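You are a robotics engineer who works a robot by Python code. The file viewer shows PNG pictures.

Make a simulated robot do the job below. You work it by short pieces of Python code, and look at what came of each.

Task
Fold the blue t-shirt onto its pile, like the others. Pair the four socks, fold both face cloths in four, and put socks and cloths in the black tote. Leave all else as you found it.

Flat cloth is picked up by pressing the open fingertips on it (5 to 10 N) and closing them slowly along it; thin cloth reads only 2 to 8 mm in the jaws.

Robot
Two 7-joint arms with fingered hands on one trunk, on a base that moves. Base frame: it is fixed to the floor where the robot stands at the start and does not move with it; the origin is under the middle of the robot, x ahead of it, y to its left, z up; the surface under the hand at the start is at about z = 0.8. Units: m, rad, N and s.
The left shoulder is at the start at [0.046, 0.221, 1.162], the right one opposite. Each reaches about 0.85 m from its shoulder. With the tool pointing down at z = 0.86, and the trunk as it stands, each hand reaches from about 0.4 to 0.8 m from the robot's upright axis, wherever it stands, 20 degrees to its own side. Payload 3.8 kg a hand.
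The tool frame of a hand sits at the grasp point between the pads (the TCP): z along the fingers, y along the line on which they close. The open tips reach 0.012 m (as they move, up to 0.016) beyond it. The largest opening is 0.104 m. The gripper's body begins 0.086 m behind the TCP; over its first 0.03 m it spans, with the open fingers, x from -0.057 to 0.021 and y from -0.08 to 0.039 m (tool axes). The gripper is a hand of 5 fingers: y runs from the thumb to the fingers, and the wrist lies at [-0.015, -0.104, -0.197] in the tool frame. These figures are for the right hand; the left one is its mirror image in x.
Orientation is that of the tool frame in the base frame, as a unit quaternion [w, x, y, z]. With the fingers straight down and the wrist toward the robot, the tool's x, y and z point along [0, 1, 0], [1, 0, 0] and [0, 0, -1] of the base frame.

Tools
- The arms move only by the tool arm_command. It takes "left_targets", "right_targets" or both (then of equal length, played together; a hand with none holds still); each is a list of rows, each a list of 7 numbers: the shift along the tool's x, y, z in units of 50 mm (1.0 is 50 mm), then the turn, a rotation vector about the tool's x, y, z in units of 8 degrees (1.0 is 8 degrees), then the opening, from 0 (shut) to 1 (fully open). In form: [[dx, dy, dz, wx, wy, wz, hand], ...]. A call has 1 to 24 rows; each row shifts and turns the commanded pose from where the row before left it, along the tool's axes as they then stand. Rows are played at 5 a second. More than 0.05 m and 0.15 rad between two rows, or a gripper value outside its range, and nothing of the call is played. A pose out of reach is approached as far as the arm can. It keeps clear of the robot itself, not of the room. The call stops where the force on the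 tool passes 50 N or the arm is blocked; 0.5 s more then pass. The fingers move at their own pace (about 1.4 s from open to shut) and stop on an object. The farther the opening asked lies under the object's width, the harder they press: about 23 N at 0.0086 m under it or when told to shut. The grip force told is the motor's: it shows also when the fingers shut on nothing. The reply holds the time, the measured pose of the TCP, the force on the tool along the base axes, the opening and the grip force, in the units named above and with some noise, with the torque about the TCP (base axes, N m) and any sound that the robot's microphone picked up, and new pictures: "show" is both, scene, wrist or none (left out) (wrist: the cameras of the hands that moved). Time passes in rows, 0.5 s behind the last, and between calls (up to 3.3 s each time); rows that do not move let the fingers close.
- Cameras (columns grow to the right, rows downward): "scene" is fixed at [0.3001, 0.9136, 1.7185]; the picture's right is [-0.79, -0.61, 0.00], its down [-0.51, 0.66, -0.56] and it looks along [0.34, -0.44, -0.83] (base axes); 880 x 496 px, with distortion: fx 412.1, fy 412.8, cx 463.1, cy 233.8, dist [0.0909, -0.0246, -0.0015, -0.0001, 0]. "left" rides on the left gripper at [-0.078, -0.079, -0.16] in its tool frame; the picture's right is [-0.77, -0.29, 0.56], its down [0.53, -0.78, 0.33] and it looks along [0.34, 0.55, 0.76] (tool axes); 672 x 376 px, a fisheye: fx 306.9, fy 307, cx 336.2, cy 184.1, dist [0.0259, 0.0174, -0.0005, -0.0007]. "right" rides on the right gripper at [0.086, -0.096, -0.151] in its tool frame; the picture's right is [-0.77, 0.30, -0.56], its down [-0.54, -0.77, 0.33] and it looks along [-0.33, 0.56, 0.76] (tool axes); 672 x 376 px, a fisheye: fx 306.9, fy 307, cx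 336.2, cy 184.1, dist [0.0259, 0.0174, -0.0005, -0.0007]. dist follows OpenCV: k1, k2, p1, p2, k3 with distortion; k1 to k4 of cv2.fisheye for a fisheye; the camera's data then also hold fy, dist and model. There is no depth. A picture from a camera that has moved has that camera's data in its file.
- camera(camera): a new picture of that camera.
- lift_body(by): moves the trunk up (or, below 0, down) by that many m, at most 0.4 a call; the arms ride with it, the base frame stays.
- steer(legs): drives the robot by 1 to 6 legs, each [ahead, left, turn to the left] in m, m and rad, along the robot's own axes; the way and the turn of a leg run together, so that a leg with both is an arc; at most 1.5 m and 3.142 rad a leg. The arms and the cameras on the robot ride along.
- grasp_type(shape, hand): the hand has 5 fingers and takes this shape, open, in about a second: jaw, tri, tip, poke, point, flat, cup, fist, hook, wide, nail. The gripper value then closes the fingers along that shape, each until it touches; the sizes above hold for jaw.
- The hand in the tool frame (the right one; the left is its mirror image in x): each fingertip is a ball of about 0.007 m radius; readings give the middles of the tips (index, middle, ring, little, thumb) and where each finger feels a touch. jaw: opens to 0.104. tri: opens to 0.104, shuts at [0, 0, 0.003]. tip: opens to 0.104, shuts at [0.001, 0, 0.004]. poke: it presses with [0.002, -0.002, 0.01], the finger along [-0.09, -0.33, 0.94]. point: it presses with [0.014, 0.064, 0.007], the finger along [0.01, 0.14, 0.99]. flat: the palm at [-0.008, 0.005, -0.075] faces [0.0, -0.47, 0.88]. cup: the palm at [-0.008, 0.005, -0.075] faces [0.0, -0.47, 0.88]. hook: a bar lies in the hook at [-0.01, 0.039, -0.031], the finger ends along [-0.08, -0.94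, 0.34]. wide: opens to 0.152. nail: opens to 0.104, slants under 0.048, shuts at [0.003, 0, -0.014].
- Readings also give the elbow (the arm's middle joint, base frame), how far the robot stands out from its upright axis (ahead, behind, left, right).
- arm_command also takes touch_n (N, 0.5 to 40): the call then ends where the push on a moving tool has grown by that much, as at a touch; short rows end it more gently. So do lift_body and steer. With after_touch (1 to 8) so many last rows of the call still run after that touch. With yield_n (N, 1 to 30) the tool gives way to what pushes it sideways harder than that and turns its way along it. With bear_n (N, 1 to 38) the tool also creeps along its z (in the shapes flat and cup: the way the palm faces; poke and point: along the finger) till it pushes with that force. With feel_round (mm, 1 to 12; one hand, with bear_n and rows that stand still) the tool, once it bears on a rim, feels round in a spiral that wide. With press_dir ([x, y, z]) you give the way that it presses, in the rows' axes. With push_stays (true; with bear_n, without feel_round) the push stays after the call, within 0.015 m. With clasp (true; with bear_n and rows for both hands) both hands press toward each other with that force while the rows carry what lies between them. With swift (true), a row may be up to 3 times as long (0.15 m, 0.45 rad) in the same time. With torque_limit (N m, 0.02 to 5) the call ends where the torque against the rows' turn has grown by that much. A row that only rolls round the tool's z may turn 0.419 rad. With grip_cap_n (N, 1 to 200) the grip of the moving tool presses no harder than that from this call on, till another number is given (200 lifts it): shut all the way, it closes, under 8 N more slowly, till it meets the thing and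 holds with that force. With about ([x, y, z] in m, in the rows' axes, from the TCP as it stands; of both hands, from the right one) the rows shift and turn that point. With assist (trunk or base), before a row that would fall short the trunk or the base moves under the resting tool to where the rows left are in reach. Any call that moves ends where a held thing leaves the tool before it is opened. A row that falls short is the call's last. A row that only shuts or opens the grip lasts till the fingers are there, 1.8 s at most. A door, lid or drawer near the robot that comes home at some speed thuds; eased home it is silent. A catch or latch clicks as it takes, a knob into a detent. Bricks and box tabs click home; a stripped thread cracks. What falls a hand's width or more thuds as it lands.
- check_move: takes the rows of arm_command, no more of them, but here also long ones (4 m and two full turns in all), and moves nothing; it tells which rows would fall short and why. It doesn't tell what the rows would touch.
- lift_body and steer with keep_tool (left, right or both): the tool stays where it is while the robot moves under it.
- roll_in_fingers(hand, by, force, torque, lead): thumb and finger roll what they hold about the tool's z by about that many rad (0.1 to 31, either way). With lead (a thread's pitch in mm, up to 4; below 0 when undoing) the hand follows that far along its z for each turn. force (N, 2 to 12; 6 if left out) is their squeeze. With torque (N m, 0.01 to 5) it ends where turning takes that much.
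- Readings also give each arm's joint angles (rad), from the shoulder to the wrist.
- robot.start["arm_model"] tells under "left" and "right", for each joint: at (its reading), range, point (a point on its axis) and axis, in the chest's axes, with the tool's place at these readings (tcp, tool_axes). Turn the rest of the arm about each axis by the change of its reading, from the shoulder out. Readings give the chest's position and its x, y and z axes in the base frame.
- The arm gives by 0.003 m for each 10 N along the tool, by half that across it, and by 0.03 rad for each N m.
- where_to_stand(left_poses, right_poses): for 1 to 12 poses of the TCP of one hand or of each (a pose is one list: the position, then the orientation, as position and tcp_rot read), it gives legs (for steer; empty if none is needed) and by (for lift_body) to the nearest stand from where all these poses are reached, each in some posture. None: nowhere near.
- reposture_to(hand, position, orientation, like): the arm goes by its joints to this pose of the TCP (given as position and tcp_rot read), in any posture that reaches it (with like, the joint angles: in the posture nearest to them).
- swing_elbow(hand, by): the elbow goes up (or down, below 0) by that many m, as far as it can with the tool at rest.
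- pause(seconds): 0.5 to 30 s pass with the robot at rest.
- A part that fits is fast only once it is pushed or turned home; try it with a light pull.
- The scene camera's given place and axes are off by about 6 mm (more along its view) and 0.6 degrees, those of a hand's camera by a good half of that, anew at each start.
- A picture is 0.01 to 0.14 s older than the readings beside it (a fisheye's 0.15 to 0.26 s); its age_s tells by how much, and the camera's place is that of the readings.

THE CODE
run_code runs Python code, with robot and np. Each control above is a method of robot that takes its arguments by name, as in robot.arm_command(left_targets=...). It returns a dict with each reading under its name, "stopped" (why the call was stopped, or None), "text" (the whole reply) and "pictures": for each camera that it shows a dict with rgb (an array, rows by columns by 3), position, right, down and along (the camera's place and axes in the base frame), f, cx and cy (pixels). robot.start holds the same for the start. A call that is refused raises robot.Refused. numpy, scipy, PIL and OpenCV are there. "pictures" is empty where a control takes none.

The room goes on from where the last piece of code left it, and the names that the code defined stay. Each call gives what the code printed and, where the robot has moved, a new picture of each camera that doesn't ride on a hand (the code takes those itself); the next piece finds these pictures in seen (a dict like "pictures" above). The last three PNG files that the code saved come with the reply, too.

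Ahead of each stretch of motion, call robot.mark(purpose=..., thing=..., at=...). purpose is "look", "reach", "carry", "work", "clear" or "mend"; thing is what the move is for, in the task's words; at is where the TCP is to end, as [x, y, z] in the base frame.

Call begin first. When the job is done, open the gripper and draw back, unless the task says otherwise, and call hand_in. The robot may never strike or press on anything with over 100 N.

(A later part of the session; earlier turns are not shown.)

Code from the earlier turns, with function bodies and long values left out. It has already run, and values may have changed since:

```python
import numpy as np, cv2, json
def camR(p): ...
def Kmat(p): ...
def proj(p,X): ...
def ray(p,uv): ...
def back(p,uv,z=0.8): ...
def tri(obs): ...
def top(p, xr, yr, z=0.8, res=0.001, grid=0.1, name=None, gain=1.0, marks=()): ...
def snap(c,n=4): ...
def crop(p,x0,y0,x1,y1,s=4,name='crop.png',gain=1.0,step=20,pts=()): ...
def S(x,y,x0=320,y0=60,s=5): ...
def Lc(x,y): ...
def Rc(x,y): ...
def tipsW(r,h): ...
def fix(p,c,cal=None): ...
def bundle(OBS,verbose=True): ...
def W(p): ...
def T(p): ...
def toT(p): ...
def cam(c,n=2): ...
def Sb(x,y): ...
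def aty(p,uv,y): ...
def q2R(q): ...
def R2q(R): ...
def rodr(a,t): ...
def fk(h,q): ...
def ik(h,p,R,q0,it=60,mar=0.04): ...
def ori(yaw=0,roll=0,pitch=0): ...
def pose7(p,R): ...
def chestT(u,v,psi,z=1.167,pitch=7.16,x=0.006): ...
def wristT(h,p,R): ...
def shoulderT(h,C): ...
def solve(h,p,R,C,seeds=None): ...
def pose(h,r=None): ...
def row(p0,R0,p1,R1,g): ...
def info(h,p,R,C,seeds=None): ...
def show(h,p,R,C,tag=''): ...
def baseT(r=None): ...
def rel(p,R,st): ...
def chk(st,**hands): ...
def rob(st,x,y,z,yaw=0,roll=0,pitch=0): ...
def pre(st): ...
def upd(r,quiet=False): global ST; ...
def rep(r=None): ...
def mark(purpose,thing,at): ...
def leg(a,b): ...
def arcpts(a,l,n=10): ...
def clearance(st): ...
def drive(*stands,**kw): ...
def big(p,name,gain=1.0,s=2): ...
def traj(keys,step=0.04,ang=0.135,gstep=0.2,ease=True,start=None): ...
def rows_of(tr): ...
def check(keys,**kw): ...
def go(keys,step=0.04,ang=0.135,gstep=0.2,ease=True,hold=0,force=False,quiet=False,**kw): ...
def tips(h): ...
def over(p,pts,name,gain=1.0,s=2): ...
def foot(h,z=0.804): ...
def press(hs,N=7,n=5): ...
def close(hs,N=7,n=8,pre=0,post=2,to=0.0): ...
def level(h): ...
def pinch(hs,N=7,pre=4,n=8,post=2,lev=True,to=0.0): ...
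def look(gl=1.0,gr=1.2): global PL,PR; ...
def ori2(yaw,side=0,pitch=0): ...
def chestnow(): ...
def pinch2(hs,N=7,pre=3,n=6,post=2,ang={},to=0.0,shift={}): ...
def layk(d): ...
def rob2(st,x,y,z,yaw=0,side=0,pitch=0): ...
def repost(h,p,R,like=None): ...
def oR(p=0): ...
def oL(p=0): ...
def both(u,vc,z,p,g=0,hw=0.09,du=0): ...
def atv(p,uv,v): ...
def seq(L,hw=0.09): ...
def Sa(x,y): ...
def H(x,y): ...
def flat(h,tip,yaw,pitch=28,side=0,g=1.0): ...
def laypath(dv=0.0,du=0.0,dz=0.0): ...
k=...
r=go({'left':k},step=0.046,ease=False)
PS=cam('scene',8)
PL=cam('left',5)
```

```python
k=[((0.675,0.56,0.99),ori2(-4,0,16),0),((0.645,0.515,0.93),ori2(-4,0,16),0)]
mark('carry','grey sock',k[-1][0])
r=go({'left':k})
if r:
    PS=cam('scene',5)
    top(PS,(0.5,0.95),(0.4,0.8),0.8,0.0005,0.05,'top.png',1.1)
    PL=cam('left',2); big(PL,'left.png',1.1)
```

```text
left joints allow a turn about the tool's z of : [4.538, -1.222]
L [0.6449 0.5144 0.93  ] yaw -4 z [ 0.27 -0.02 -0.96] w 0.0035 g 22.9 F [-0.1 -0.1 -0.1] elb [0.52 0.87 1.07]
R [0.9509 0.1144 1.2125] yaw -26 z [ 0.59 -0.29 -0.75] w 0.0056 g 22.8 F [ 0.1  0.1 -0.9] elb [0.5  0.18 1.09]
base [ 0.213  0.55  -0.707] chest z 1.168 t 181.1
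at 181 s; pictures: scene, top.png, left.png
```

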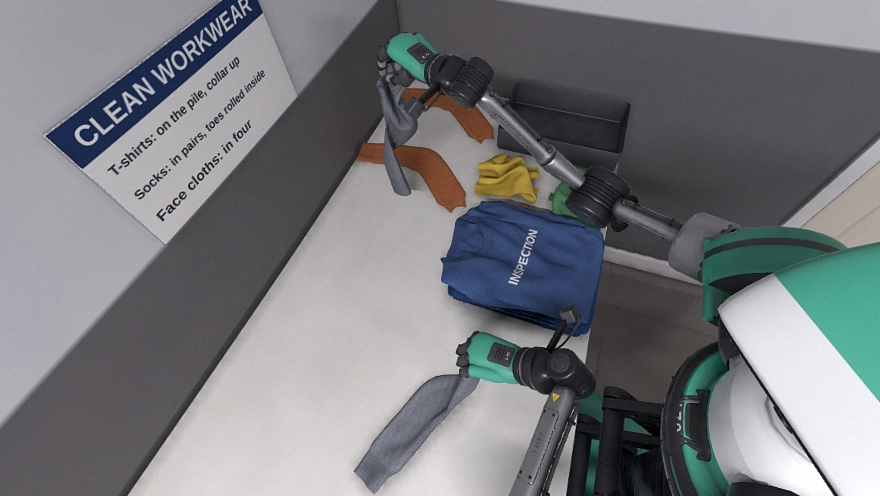

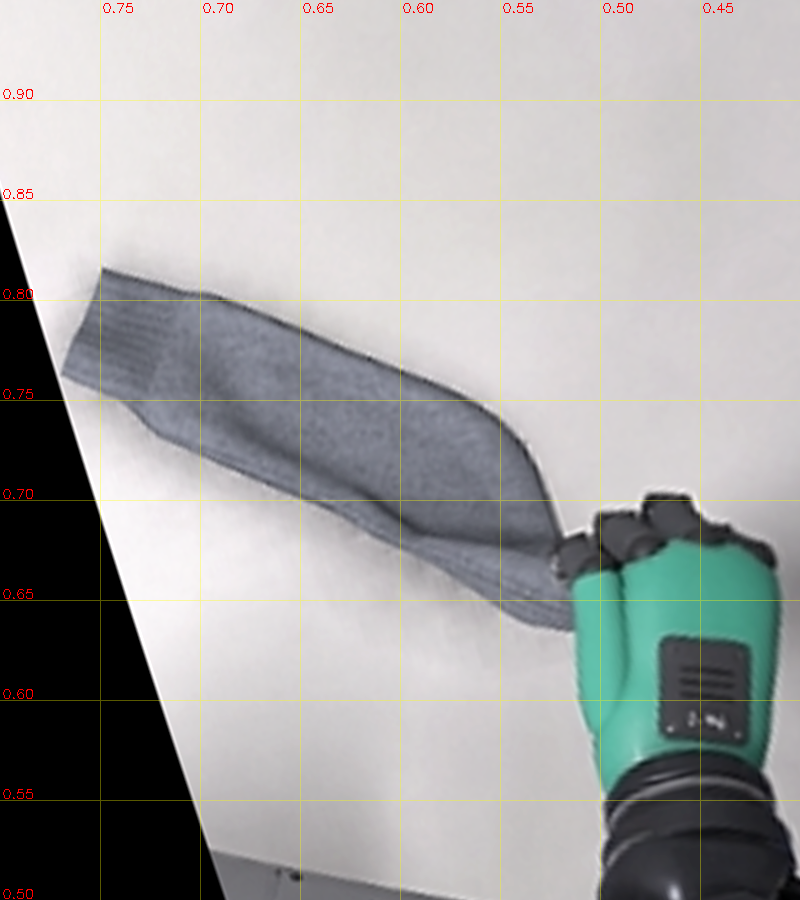

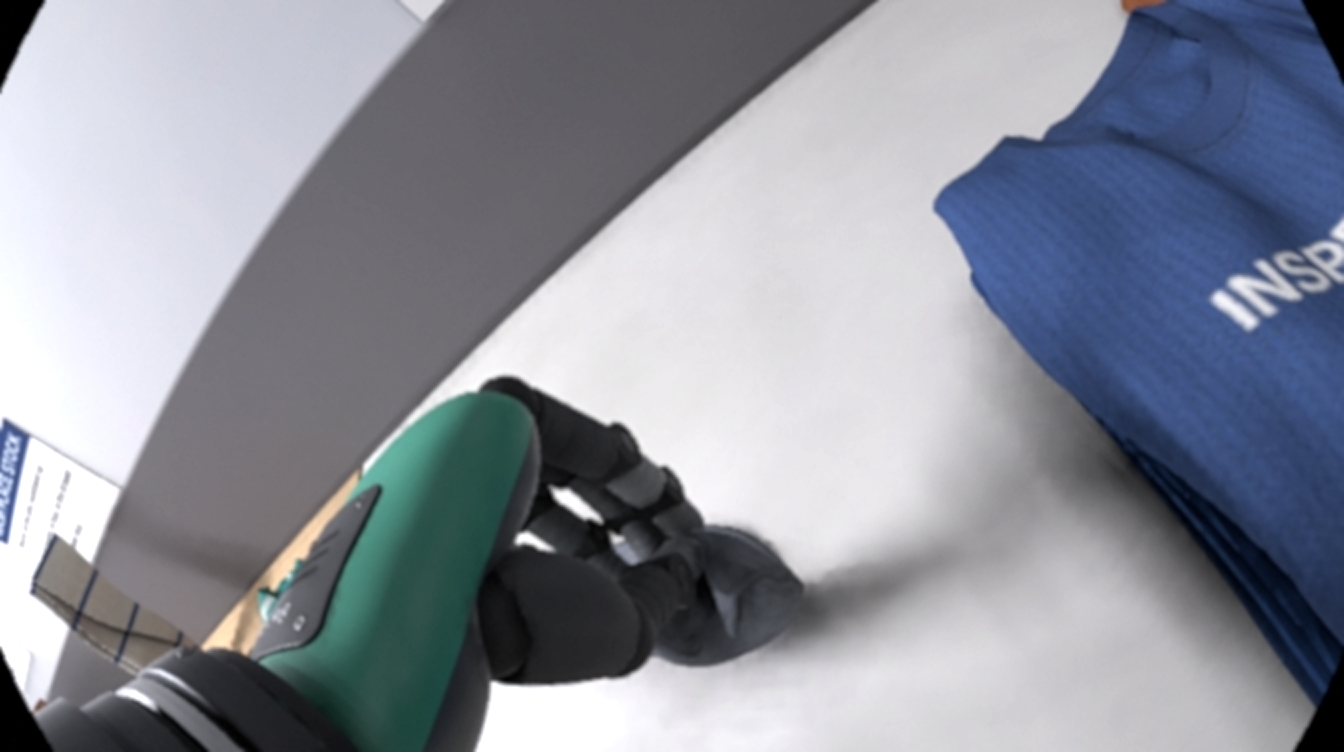

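```python
k=[((0.585,0.517,0.875),ori2(5,0,12),0),((0.548,0.522,0.826),ori2(10,0,5),0)]
k2=[((0.548,0.522,0.824),ori2(10,0,5),0.45),((0.555,0.53,0.89),ori2(8,0,5),0.5),((0.62,0.72,0.97),ori2(-15,0,10),0.5),((0.66,0.98,1.0),ori2(-30,0,10),0.5)]
print(check({'left':k+k2}))
mark('carry','grey sock',k[-1][0])
r=go({'left':k},step=0.03)
if r:
    PS=cam('scene',3)
    top(PS,(0.45,0.9),(0.4,0.8),0.8,0.0005,0.05,'top.png',1.1)
    PL=cam('left',2); big(PL,'left.png',1.1)
```

```text
(21, 'left hand would fall short: row 11, 12, 13, 14, 15, 16, 17, 18, 19, 20, 21 (row 11: joint 4 at its end (1 is at the shoulder); short by 0.02 m and 0.035 rad; another posture of the arm reaches the last pose; with assist the robot looks for a place from which the rows are in reach)')
   left joints allow a turn about the tool's z of : [4.887, -0.873]
L [0.5468 0.5221 0.8262] yaw 10 z [ 0.08  0.02 -1.  ] w 0.0035 g 22.6 F [ 0.3 -0.1 -0.5] elb [0.5  0.84 1.  ]
R [0.9511 0.1144 1.2125] yaw -26 z [ 0.59 -0.29 -0.75] w 0.0056 g 22.9 F [ 0.1  0.4 -1. ] elb [0.5  0.18 1.09]
base [ 0.213  0.55  -0.707] chest z 1.168 t 182.9
at 183 s; pictures: scene, top.png, left.png
```

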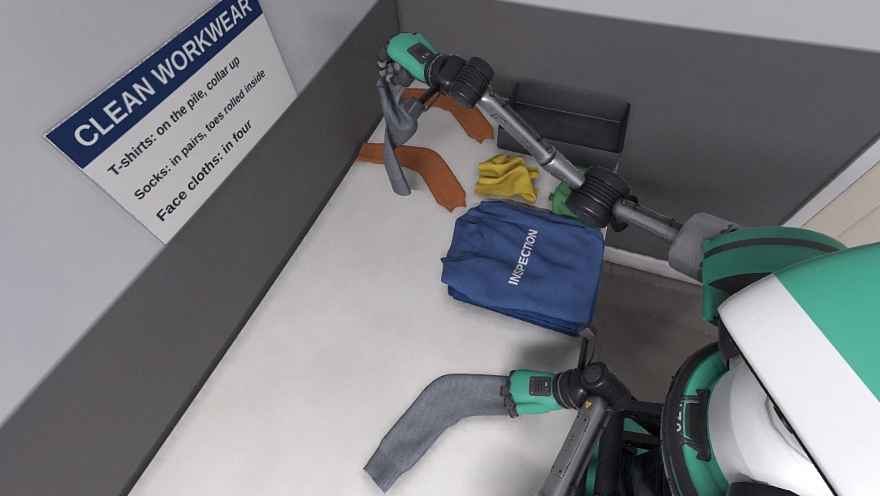

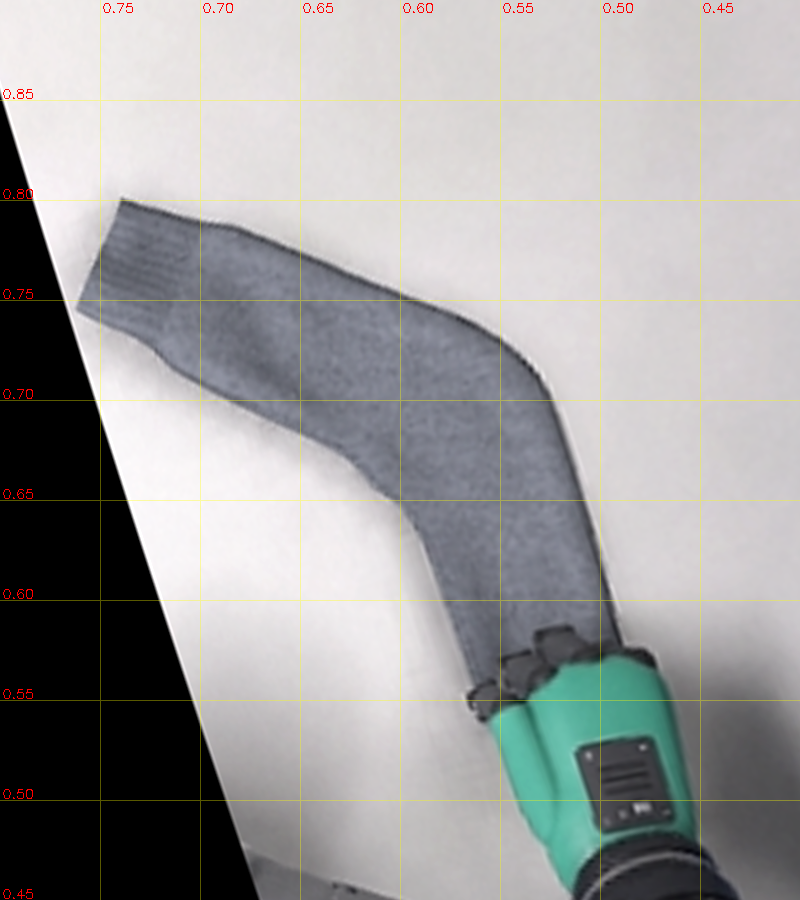

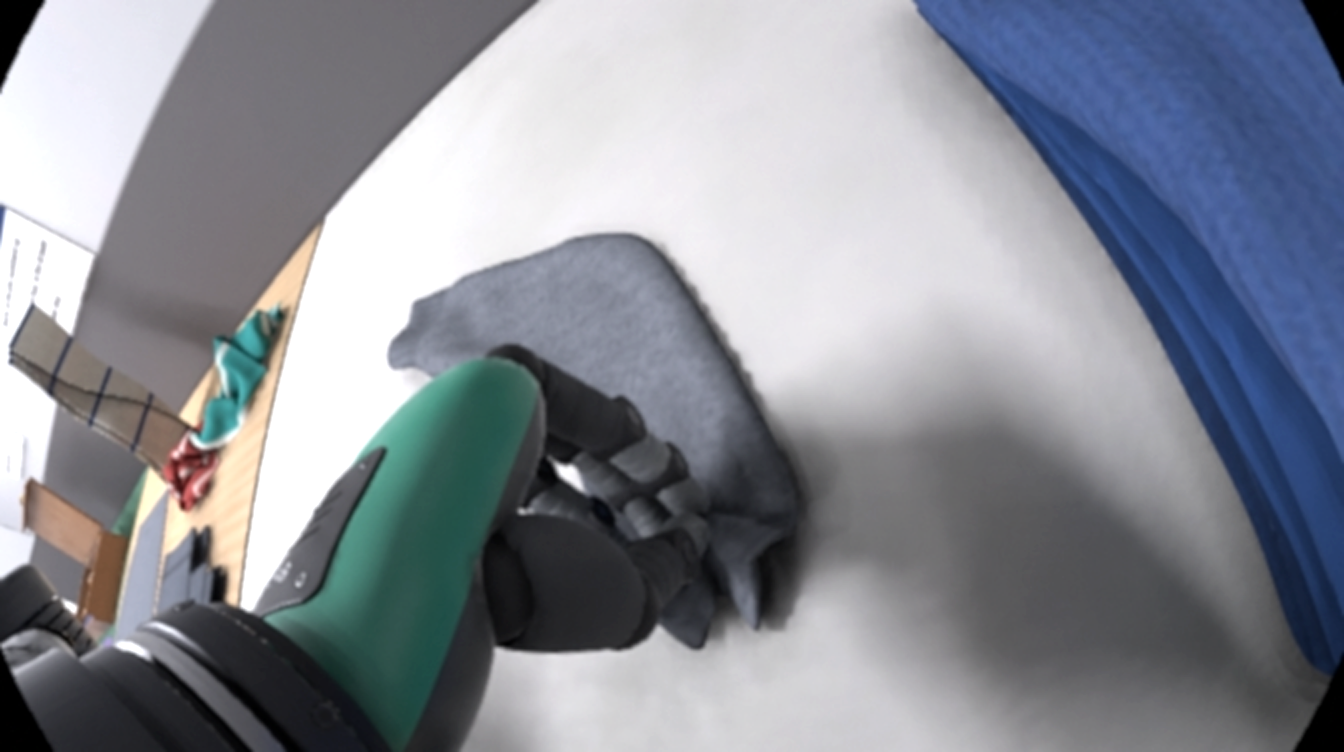

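```python
k2=[((0.547,0.522,0.825),ori2(10,0,5),0.45),((0.565,0.527,0.885),ori2(8,0,3),0.5),((0.69,0.68,0.94),ori2(-18,0,8),0.5),((0.69,0.96,0.96),ori2(-60,0,15),0.5)]
mark('clear','grey sock',k2[-1][0])
r=go({'left':k2},step=0.046,gstep=0.15)
if r:
    PS=cam('scene',3)
    top(PS,(0.45,0.9),(0.4,0.8),0.803,0.0005,0.05,'top.png',1.1)
    PL=cam('left',2); big(PL,'left.png',1.1)
print(proj(PS,np.array([[0.951,0.114,0.85]])), [back(PS,uv,0.85).round(3) for uv in [(393,191),(410,192)]])
```

```text
left joints allow a turn about the tool's z of : [1.92, -3.84]
L [0.6899 0.9605 0.9603] yaw -60 z [ 0.13 -0.23 -0.96] w 0.0506 g 0.1 F [-0.8 -0.4  0.3] elb [0.3  1.06 1.16]
R [0.9511 0.1146 1.2125] yaw -26 z [ 0.59 -0.29 -0.75] w 0.0056 g 22.9 F [ 0.1  0.3 -0.8] elb [0.5  0.18 1.09]
base [ 0.213  0.55  -0.707] chest z 1.1683 t 186.8
[[411.46733433 194.10417752]] [array([1.003, 0.119, 0.85 ]), array([0.958, 0.108, 0.85 ])]
at 187 s; pictures: scene, top.png, left.png
```

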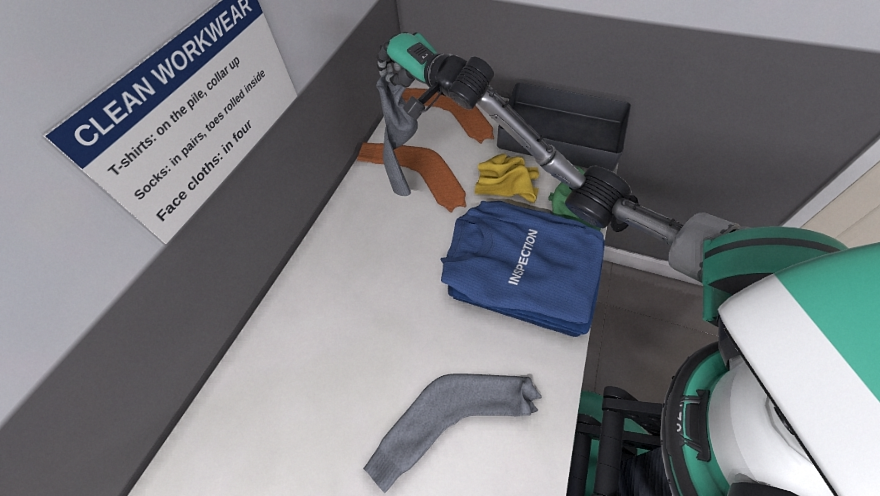

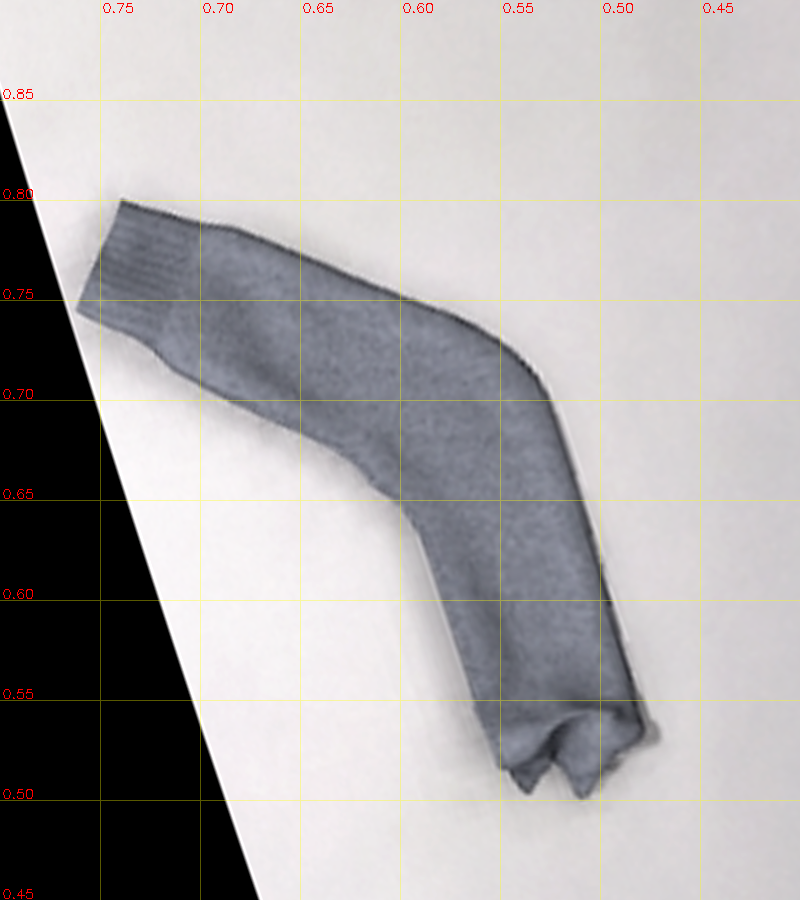

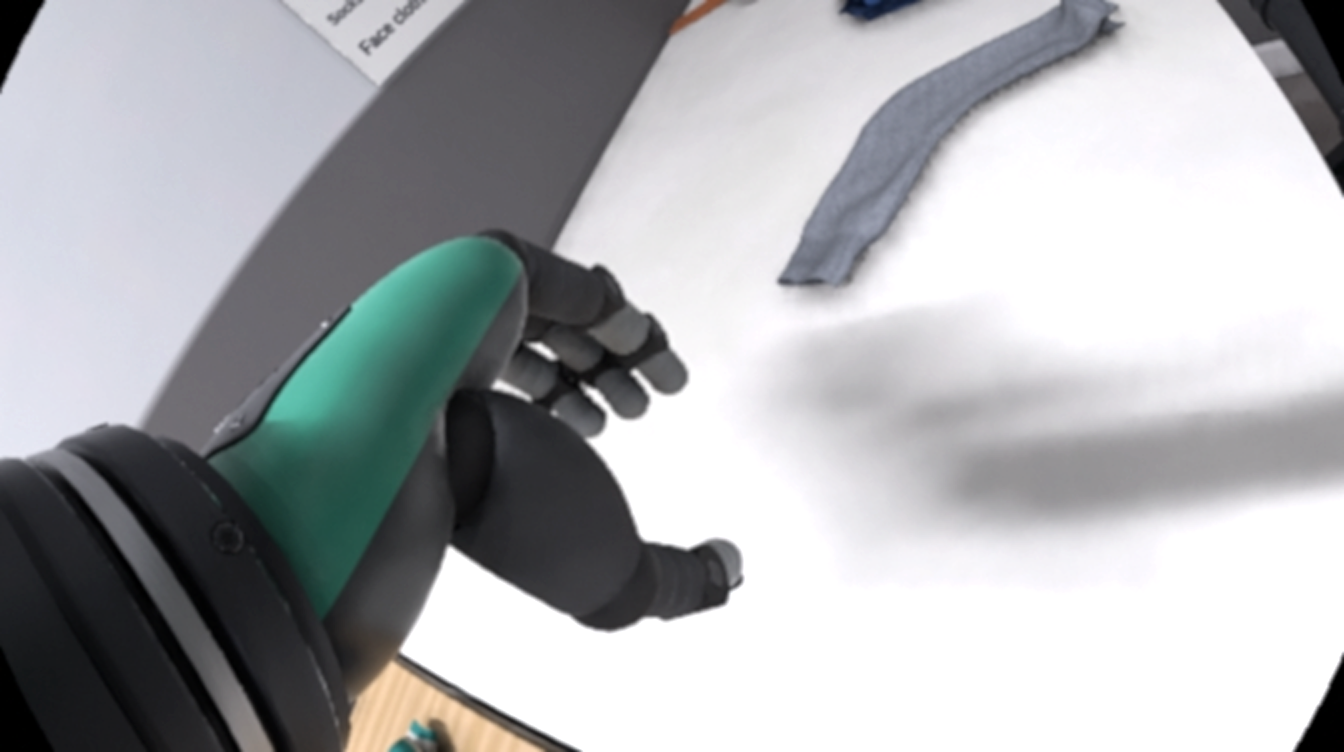

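```python
for y,s,pi in [(-15,0,36),(0,0,36),(0,10,30),(10,0,36)]:
    k=[((0.92,0.42,1.215),ori2((y-26)/2,s/2,40),0),((0.765,0.745,1.195),ori2(y,s,pi),0),((0.735,0.66,1.11),ori2(y+3,s,pi),0),((0.69,0.575,1.0),ori2(12,0,24),0),((0.615,0.54,0.915),ori2(15,0,14),0),((0.548,0.522,0.835),ori2(15,0,5),0)]
    print(y,s,pi,check({'right':k}))
```

```text
-15 0 36 (31, 'every row is in reach')
0 0 36 (31, 'every row is in reach')
0 10 30 (31, 'every row is in reach')
10 0 36 (31, 'every row is in reach')
at 187 s; pictures: scene
```

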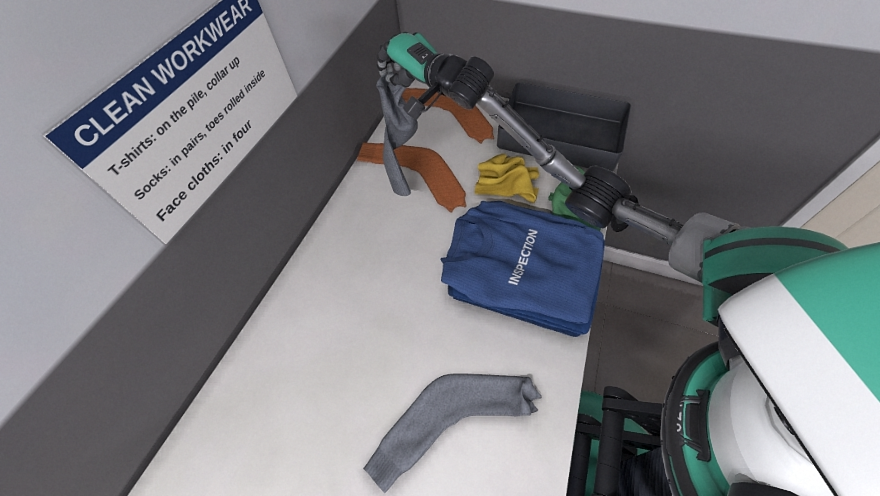

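```python
k=[((0.92,0.42,1.215),ori2(-18,0,41),0),((0.755,0.725,1.20),ori2(-10,0,40),0)]
mark('carry','grey sock',k[-1][0])
r=go({'right':k},step=0.042,hold=3)
if r:
    PS=cam('scene',1)
    PL=cam('left',1); big(PL,'left.png',1.1)
    PR=cam('right',1); big(PR,'right.png',1.5)
```

```text
left_mean force : [-1.21, -0.76, 0.47]
   right_mean force : [-0.07, -0.03, -1.02]
   right joints allow a turn about the tool's z of : [0.349, -2.443]
L [0.6894 0.9604 0.96  ] yaw -60 z [ 0.13 -0.23 -0.96] w 0.0506 g 0.1 F [-1.7 -0.3  0.6] elb [0.3  1.06 1.16]
R [0.7547 0.7252 1.2002] yaw -10 z [ 0.64 -0.11 -0.76] w 0.0056 g 23.1 F [-0.2 -0.  -0.7] elb [0.53 0.42 1.22]
base [ 0.213  0.55  -0.707] chest z 1.1677 t 191.0
at 191 s; pictures: scene, left.png, right.png
```

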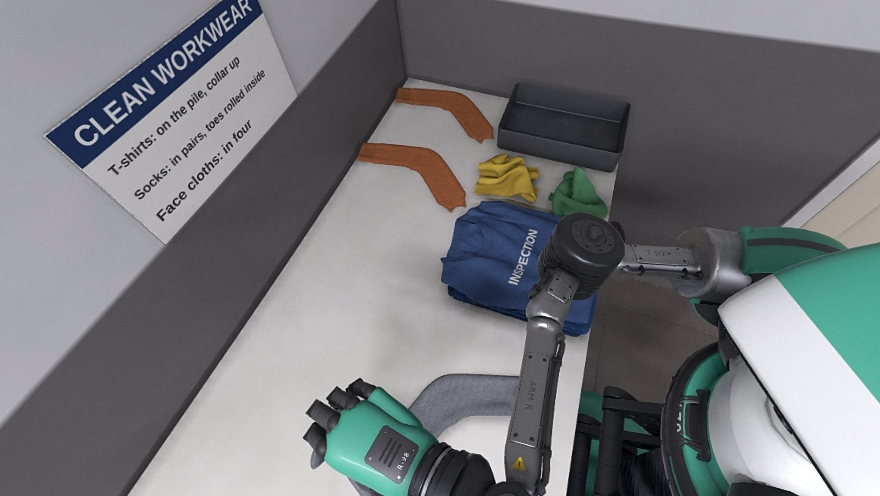

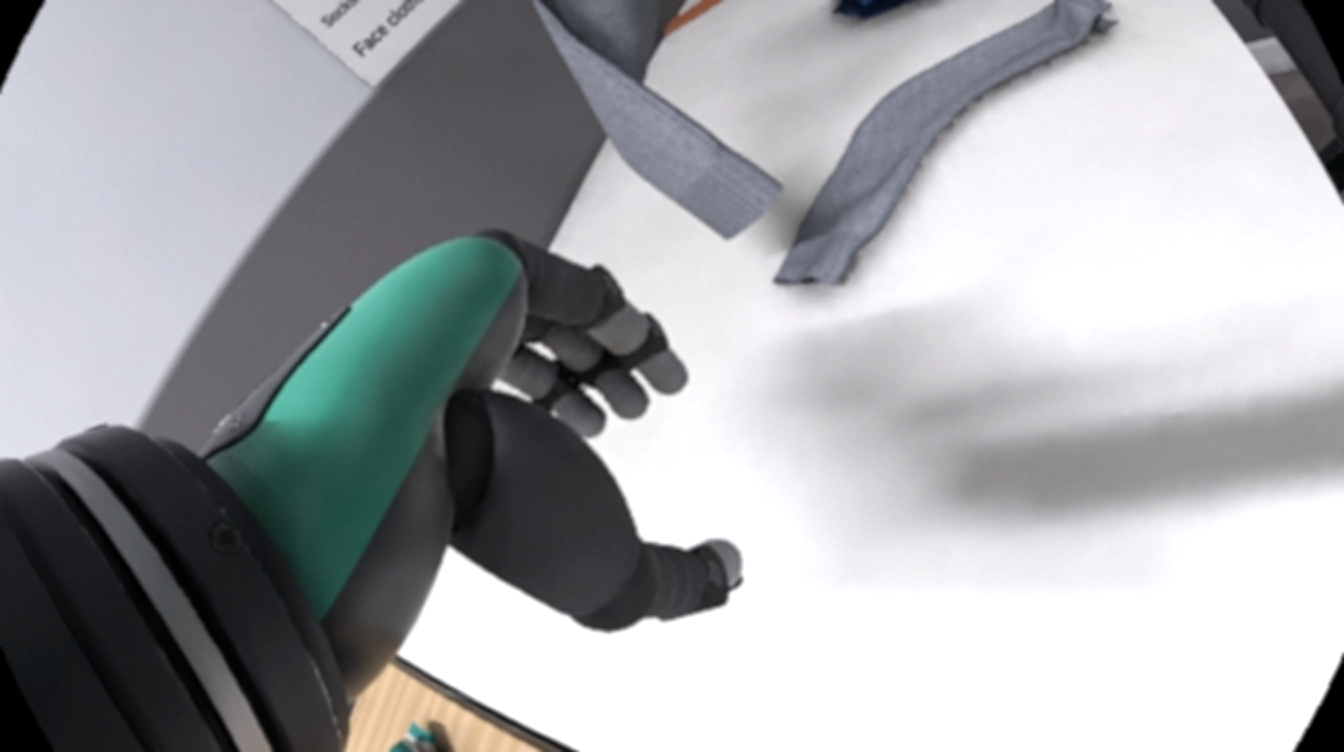

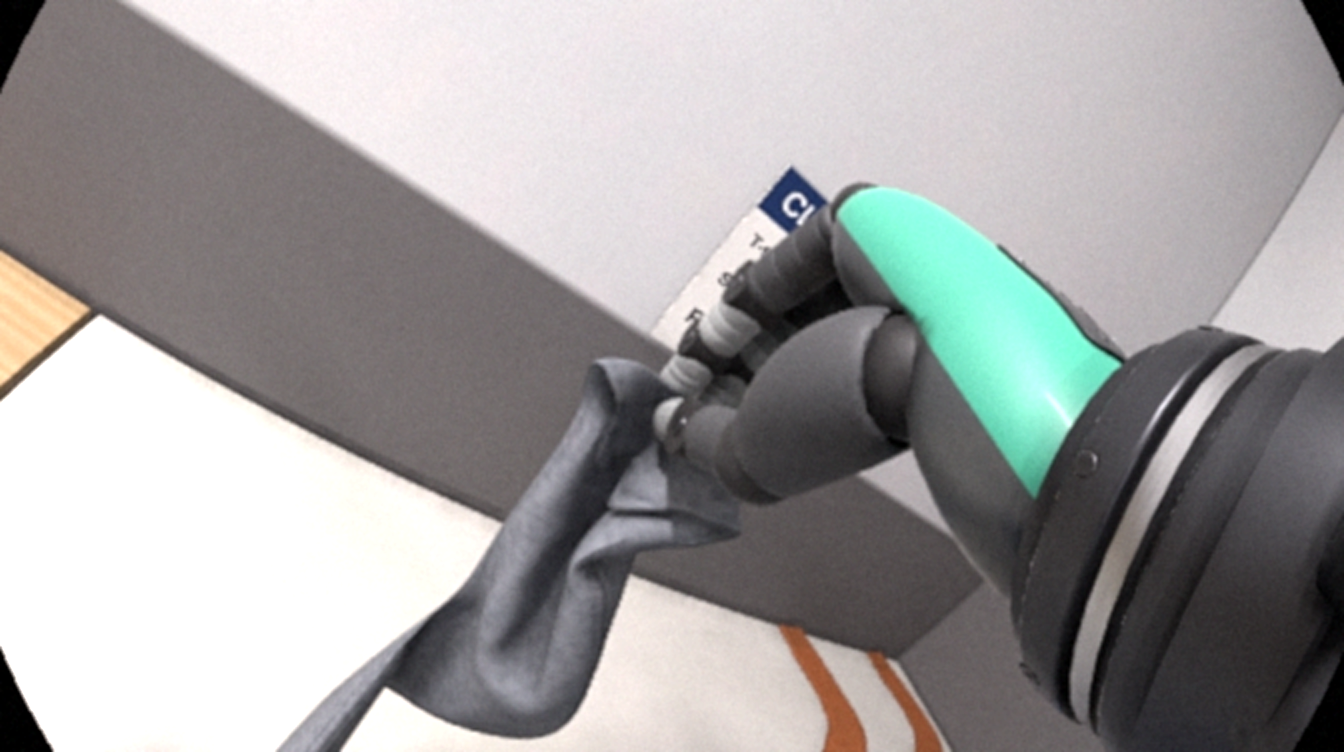

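```python
PL=cam('left',2)
crop(PL,300,40,480,170,6,'l.png',1.0,step=10,pts=())
print(PL['position'] if 'position' in PL else PL.keys())
for uv in [(364,119),(391,94)]:
    print(uv,[back(PL,uv,z).round(3) for z in (0.83,0.845,0.86)])
print([back(PL,uv,0.803).round(3) for uv in [(387,141),(420,142)]])
```

```text
[0.56134914 1.02480585 1.08606762]
(364, 119) [array([0.829, 0.698, 0.83 ]), array([0.813, 0.718, 0.845]), array([0.798, 0.737, 0.86 ])]
(391, 94) [array([0.785, 0.658, 0.83 ]), array([0.772, 0.68 , 0.845]), array([0.759, 0.701, 0.86 ])]
[array([0.795, 0.733, 0.803]), array([0.737, 0.751, 0.803])]
at 195 s; pictures: l.png
```

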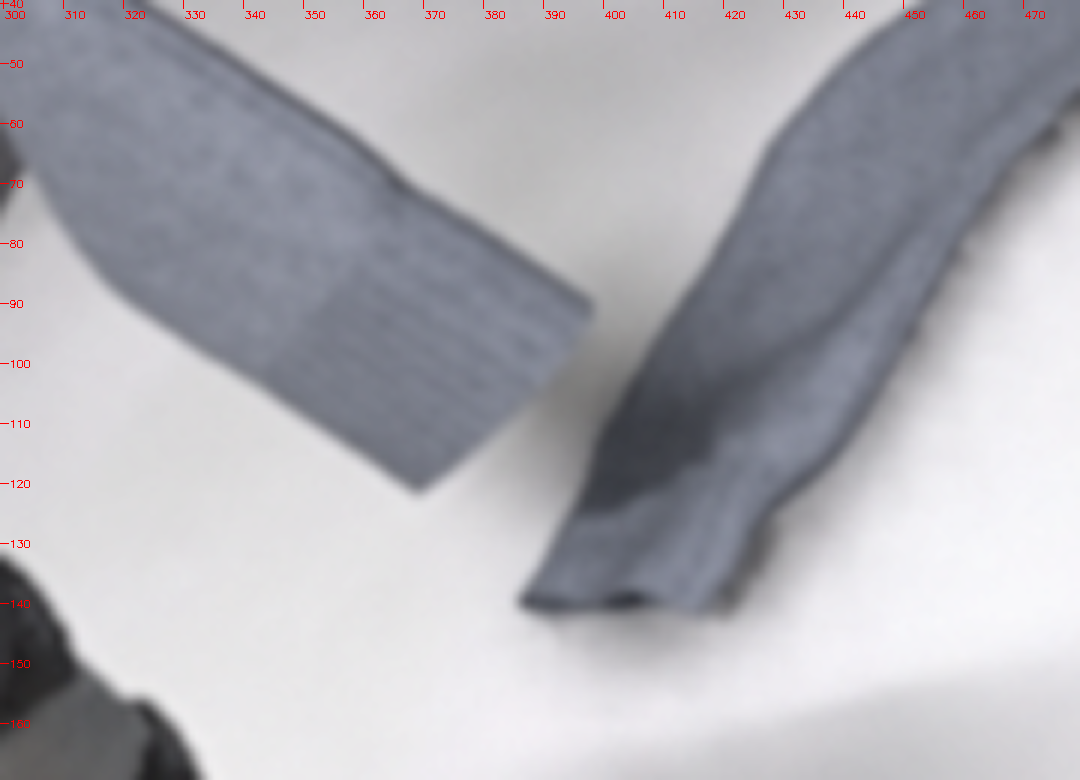

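```python
from scipy.spatial.transform import Rotation as Rot
def Rz(a): return Rot.from_euler('z',a,degrees=True)
h0=np.array([0.951,0.114,1.2124]); h1=np.array([0.7547,0.7252,1.2002])
for nm,us,ul in [('heel',(393.5,191),(369,121)),('inner',(410,191.5),(398,91))]:
    for L in (0.31,0.325,0.34,0.355,0.37):
        a=Rz(16).apply(back(PS,us,h0[2]-L)-h0); b=back(PL,ul,h1[2]-L)-h1
        print(nm,L,a.round(3),b.round(3))
over(PL,np.array([[0.7547,0.7252,z] for z in np.arange(0.8,1.1,0.03)]),'o.png')
```

```text
heel 0.31 [ 0.013  0.049 -0.31 ] [ 0.002  0.057 -0.31 ]
heel 0.325 [ 0.023  0.04  -0.325] [ 0.017  0.038 -0.325]
heel 0.34 [ 0.033  0.032 -0.34 ] [ 0.032  0.019 -0.34 ]
heel 0.355 [ 0.043  0.023 -0.355] [ 0.047  0.001 -0.355]
heel 0.37 [ 0.053  0.015 -0.37 ] [ 0.062 -0.018 -0.37 ]
inner 0.31 [-0.023  0.027 -0.31 ] [-0.032  0.018 -0.31 ]
inner 0.325 [-0.014  0.018 -0.325] [-0.019 -0.004 -0.325]
inner 0.34 [-0.005  0.008 -0.34 ] [-0.007 -0.025 -0.34 ]
inner 0.355 [ 0.004 -0.001 -0.355] [ 0.005 -0.047 -0.355]
inner 0.37 [ 0.014 -0.01  -0.37 ] [ 0.018 -0.068 -0.37 ]
at 195 s; pictures: o.png
```

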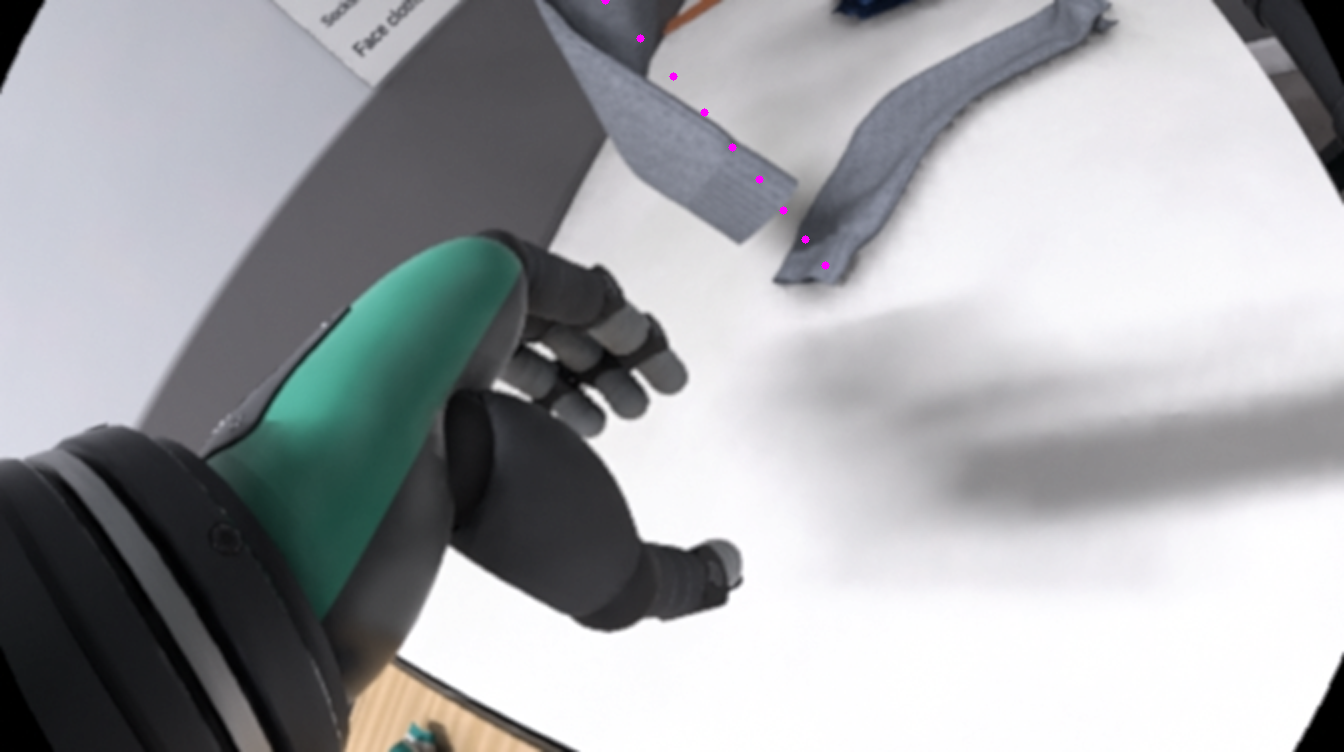

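```python
k=[((0.752,0.73,1.138),ori2(-24,0,38),0)]
mark('carry','grey sock',k[-1][0])
r=go({'right':k},step=0.02,ang=0.07,hold=1)
if r:
    PL=cam('left',2); crop(PL,280,0,560,190,4,'l.png',1.0,step=20)
```

```text
NOT MOVED: 5 right hand would fall short: row 5 (row 5: joint 2 at its end (1 is at the shoulder); short by 0.004 m and 0.017 rad; no clear posture reaches the last pose from here; it does with the base 0.071 m ahead and 0.071 to the left; it does with the tool turned by [0.017, 0.262, 0.0] rad about the base axes; with assist the robot looks for a place from which the rows are in reach)
at 195 s; pictures: scene
```

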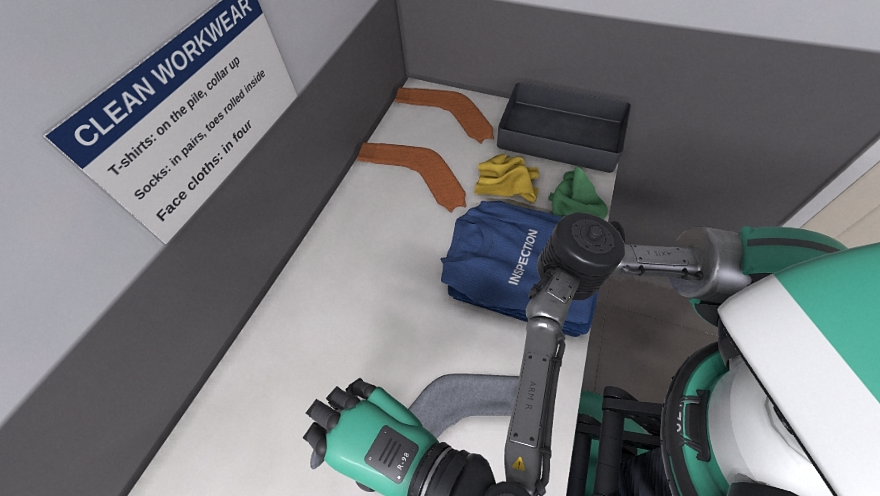

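```python
k=[((0.755,0.73,1.138),ori2(-19,0,33),0)]
mark('carry','grey sock',k[-1][0])
r=go({'right':k},step=0.02,ang=0.07,hold=1)
if r:
    PL=cam('left',2); crop(PL,280,0,560,190,4,'l.png',1.0,step=20)
```

```text
right joints allow a turn about the tool's z of : [0.0, -2.443]
L [0.6893 0.9602 0.9601] yaw -60 z [ 0.13 -0.23 -0.96] w 0.0506 g 0.1 F [-1.1  0.1  0.8] elb [0.3  1.06 1.16]
R [0.7546 0.7298 1.1375] yaw -19 z [ 0.51 -0.18 -0.84] w 0.0056 g 22.8 F [ 0.2  0.3 -0.7] elb [0.51 0.45 1.23]
base [ 0.213  0.55  -0.707] chest z 1.1681 t 196.6
at 197 s; pictures: scene, l.png
```

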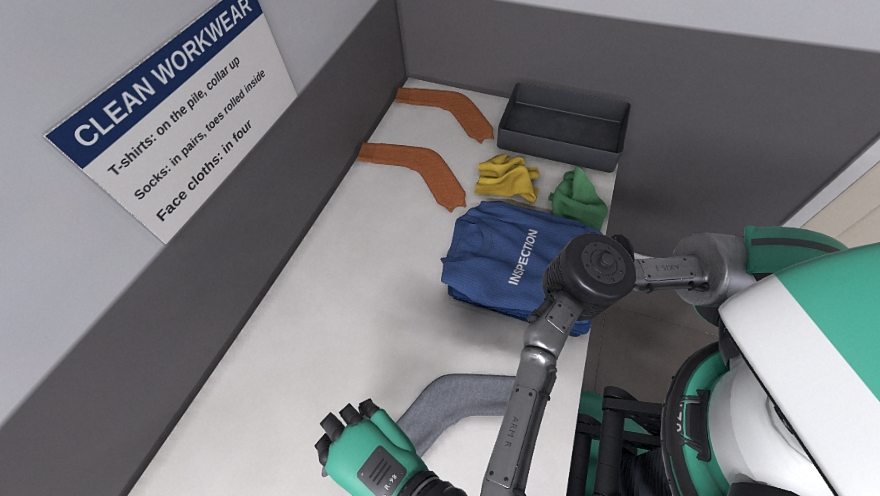

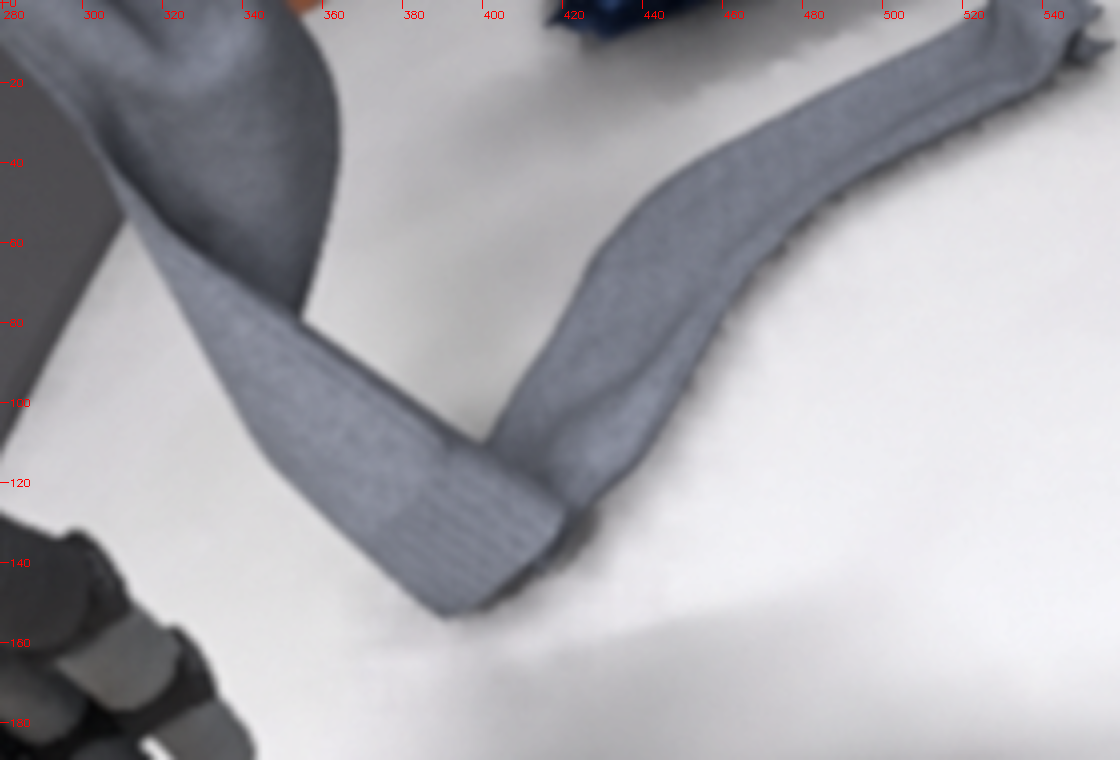

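```python
k=[((0.727,0.66,1.075),ori2(-10,0,30),0),((0.69,0.585,1.0),ori2(0,0,24),0),((0.64,0.535,0.94),ori2(9,0,17),0)]
mark('carry','grey sock',k[-1][0])
r=go({'right':k},step=0.03)
if r:
    PL=cam('left',2); crop(PL,280,0,560,190,4,'l.png',1.0,step=20)
    PS=cam('scene',3)
    top(PS,(0.45,0.9),(0.4,0.8),0.803,0.0005,0.05,'top.png',1.1)
```

```text
right joints allow a turn about the tool's z of : [1.396, -1.222]
L [0.6894 0.9601 0.9599] yaw -60 z [ 0.13 -0.23 -0.96] w 0.0506 g 0.1 F [-1.3 -0.2  0.5] elb [0.3  1.06 1.16]
R [0.6401 0.5352 0.9401] yaw 9 z [ 0.29  0.05 -0.96] w 0.0054 g 22.9 F [ 0.2 -0.2 -0.5] elb [0.5  0.17 1.15]
base [ 0.213  0.55  -0.707] chest z 1.1684 t 199.6
at 200 s; pictures: scene, l.png, top.png
```

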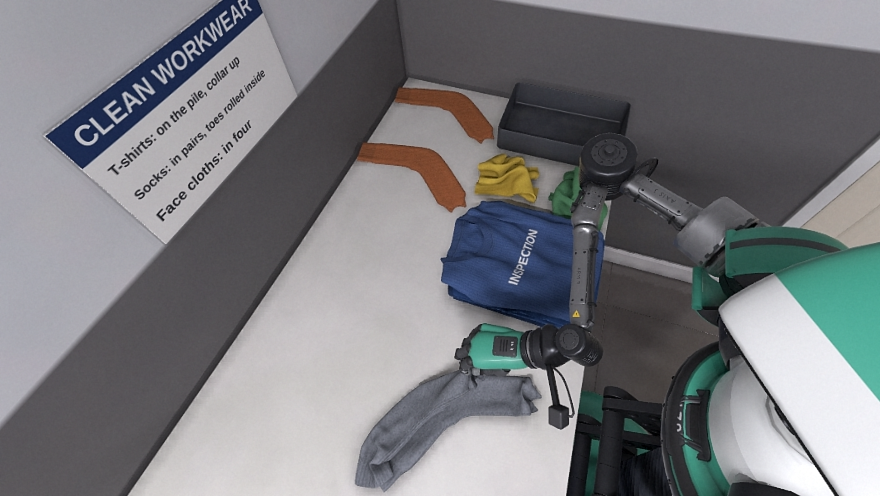

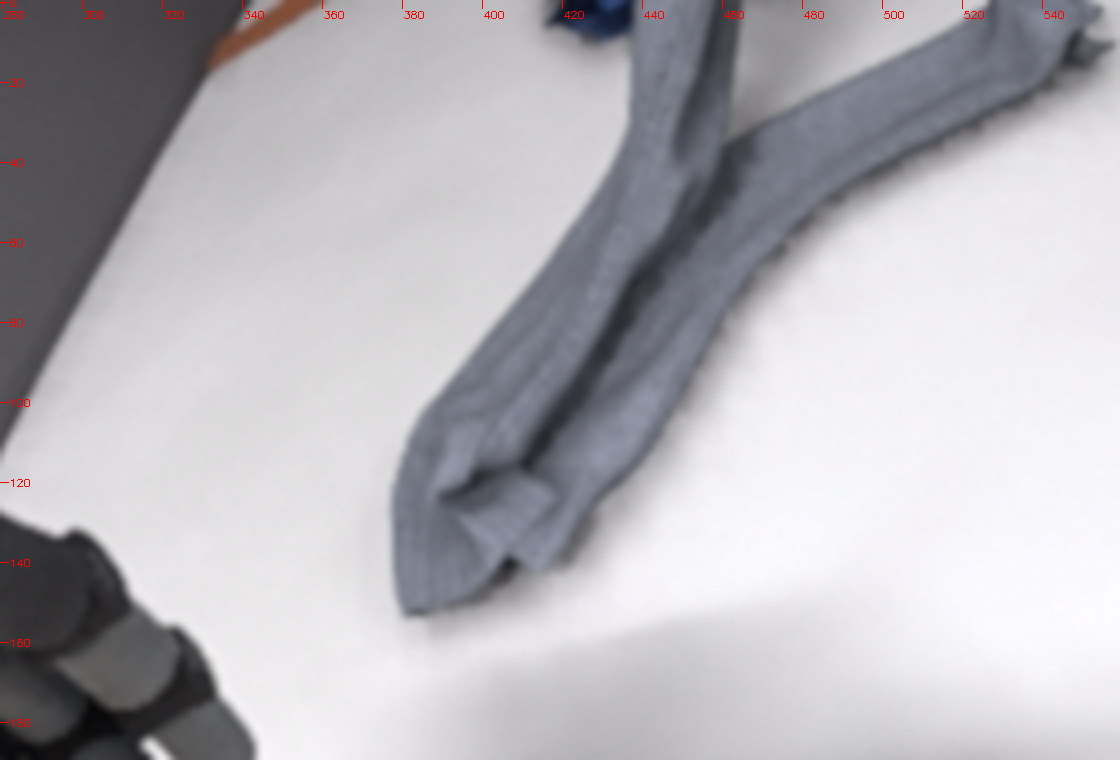

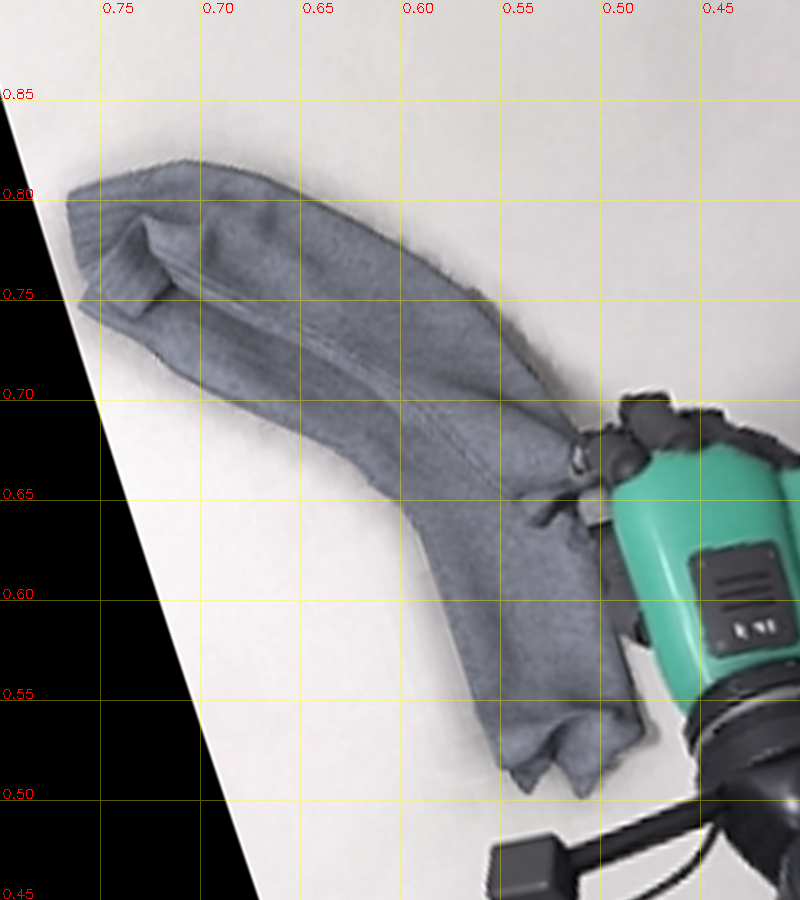

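```python
k=[((0.59,0.525,0.89),ori2(14,0,11),0),((0.546,0.522,0.846),ori2(16,0,5),0)]
mark('carry','grey sock',k[-1][0])
r=go({'right':k},step=0.025)
if r:
    PL=cam('left',2); crop(PL,340,0,600,190,4,'l.png',1.0,step=20)
    PS=cam('scene',3)
    top(PS,(0.45,0.9),(0.4,0.8),0.803,0.0005,0.05,'top.png',1.1)
    PR=cam('right',2); big(PR,'right.png',1.5)
```

```text
right joints allow a turn about the tool's z of : [1.396, -1.222]
L [0.6894 0.9601 0.9602] yaw -60 z [ 0.13 -0.23 -0.96] w 0.0506 g 0.1 F [-1.3 -0.1  0.6] elb [0.3  1.06 1.16]
R [0.5457 0.5233 0.8458] yaw 16 z [ 0.08  0.03 -1.  ] w 0.0054 g 23.3 F [-0.1  0.   0.1] elb [0.49 0.16 1.12]
base [ 0.213  0.55  -0.707] chest z 1.1684 t 201.6
at 202 s; pictures: scene, l.png, top.png, right.png
```

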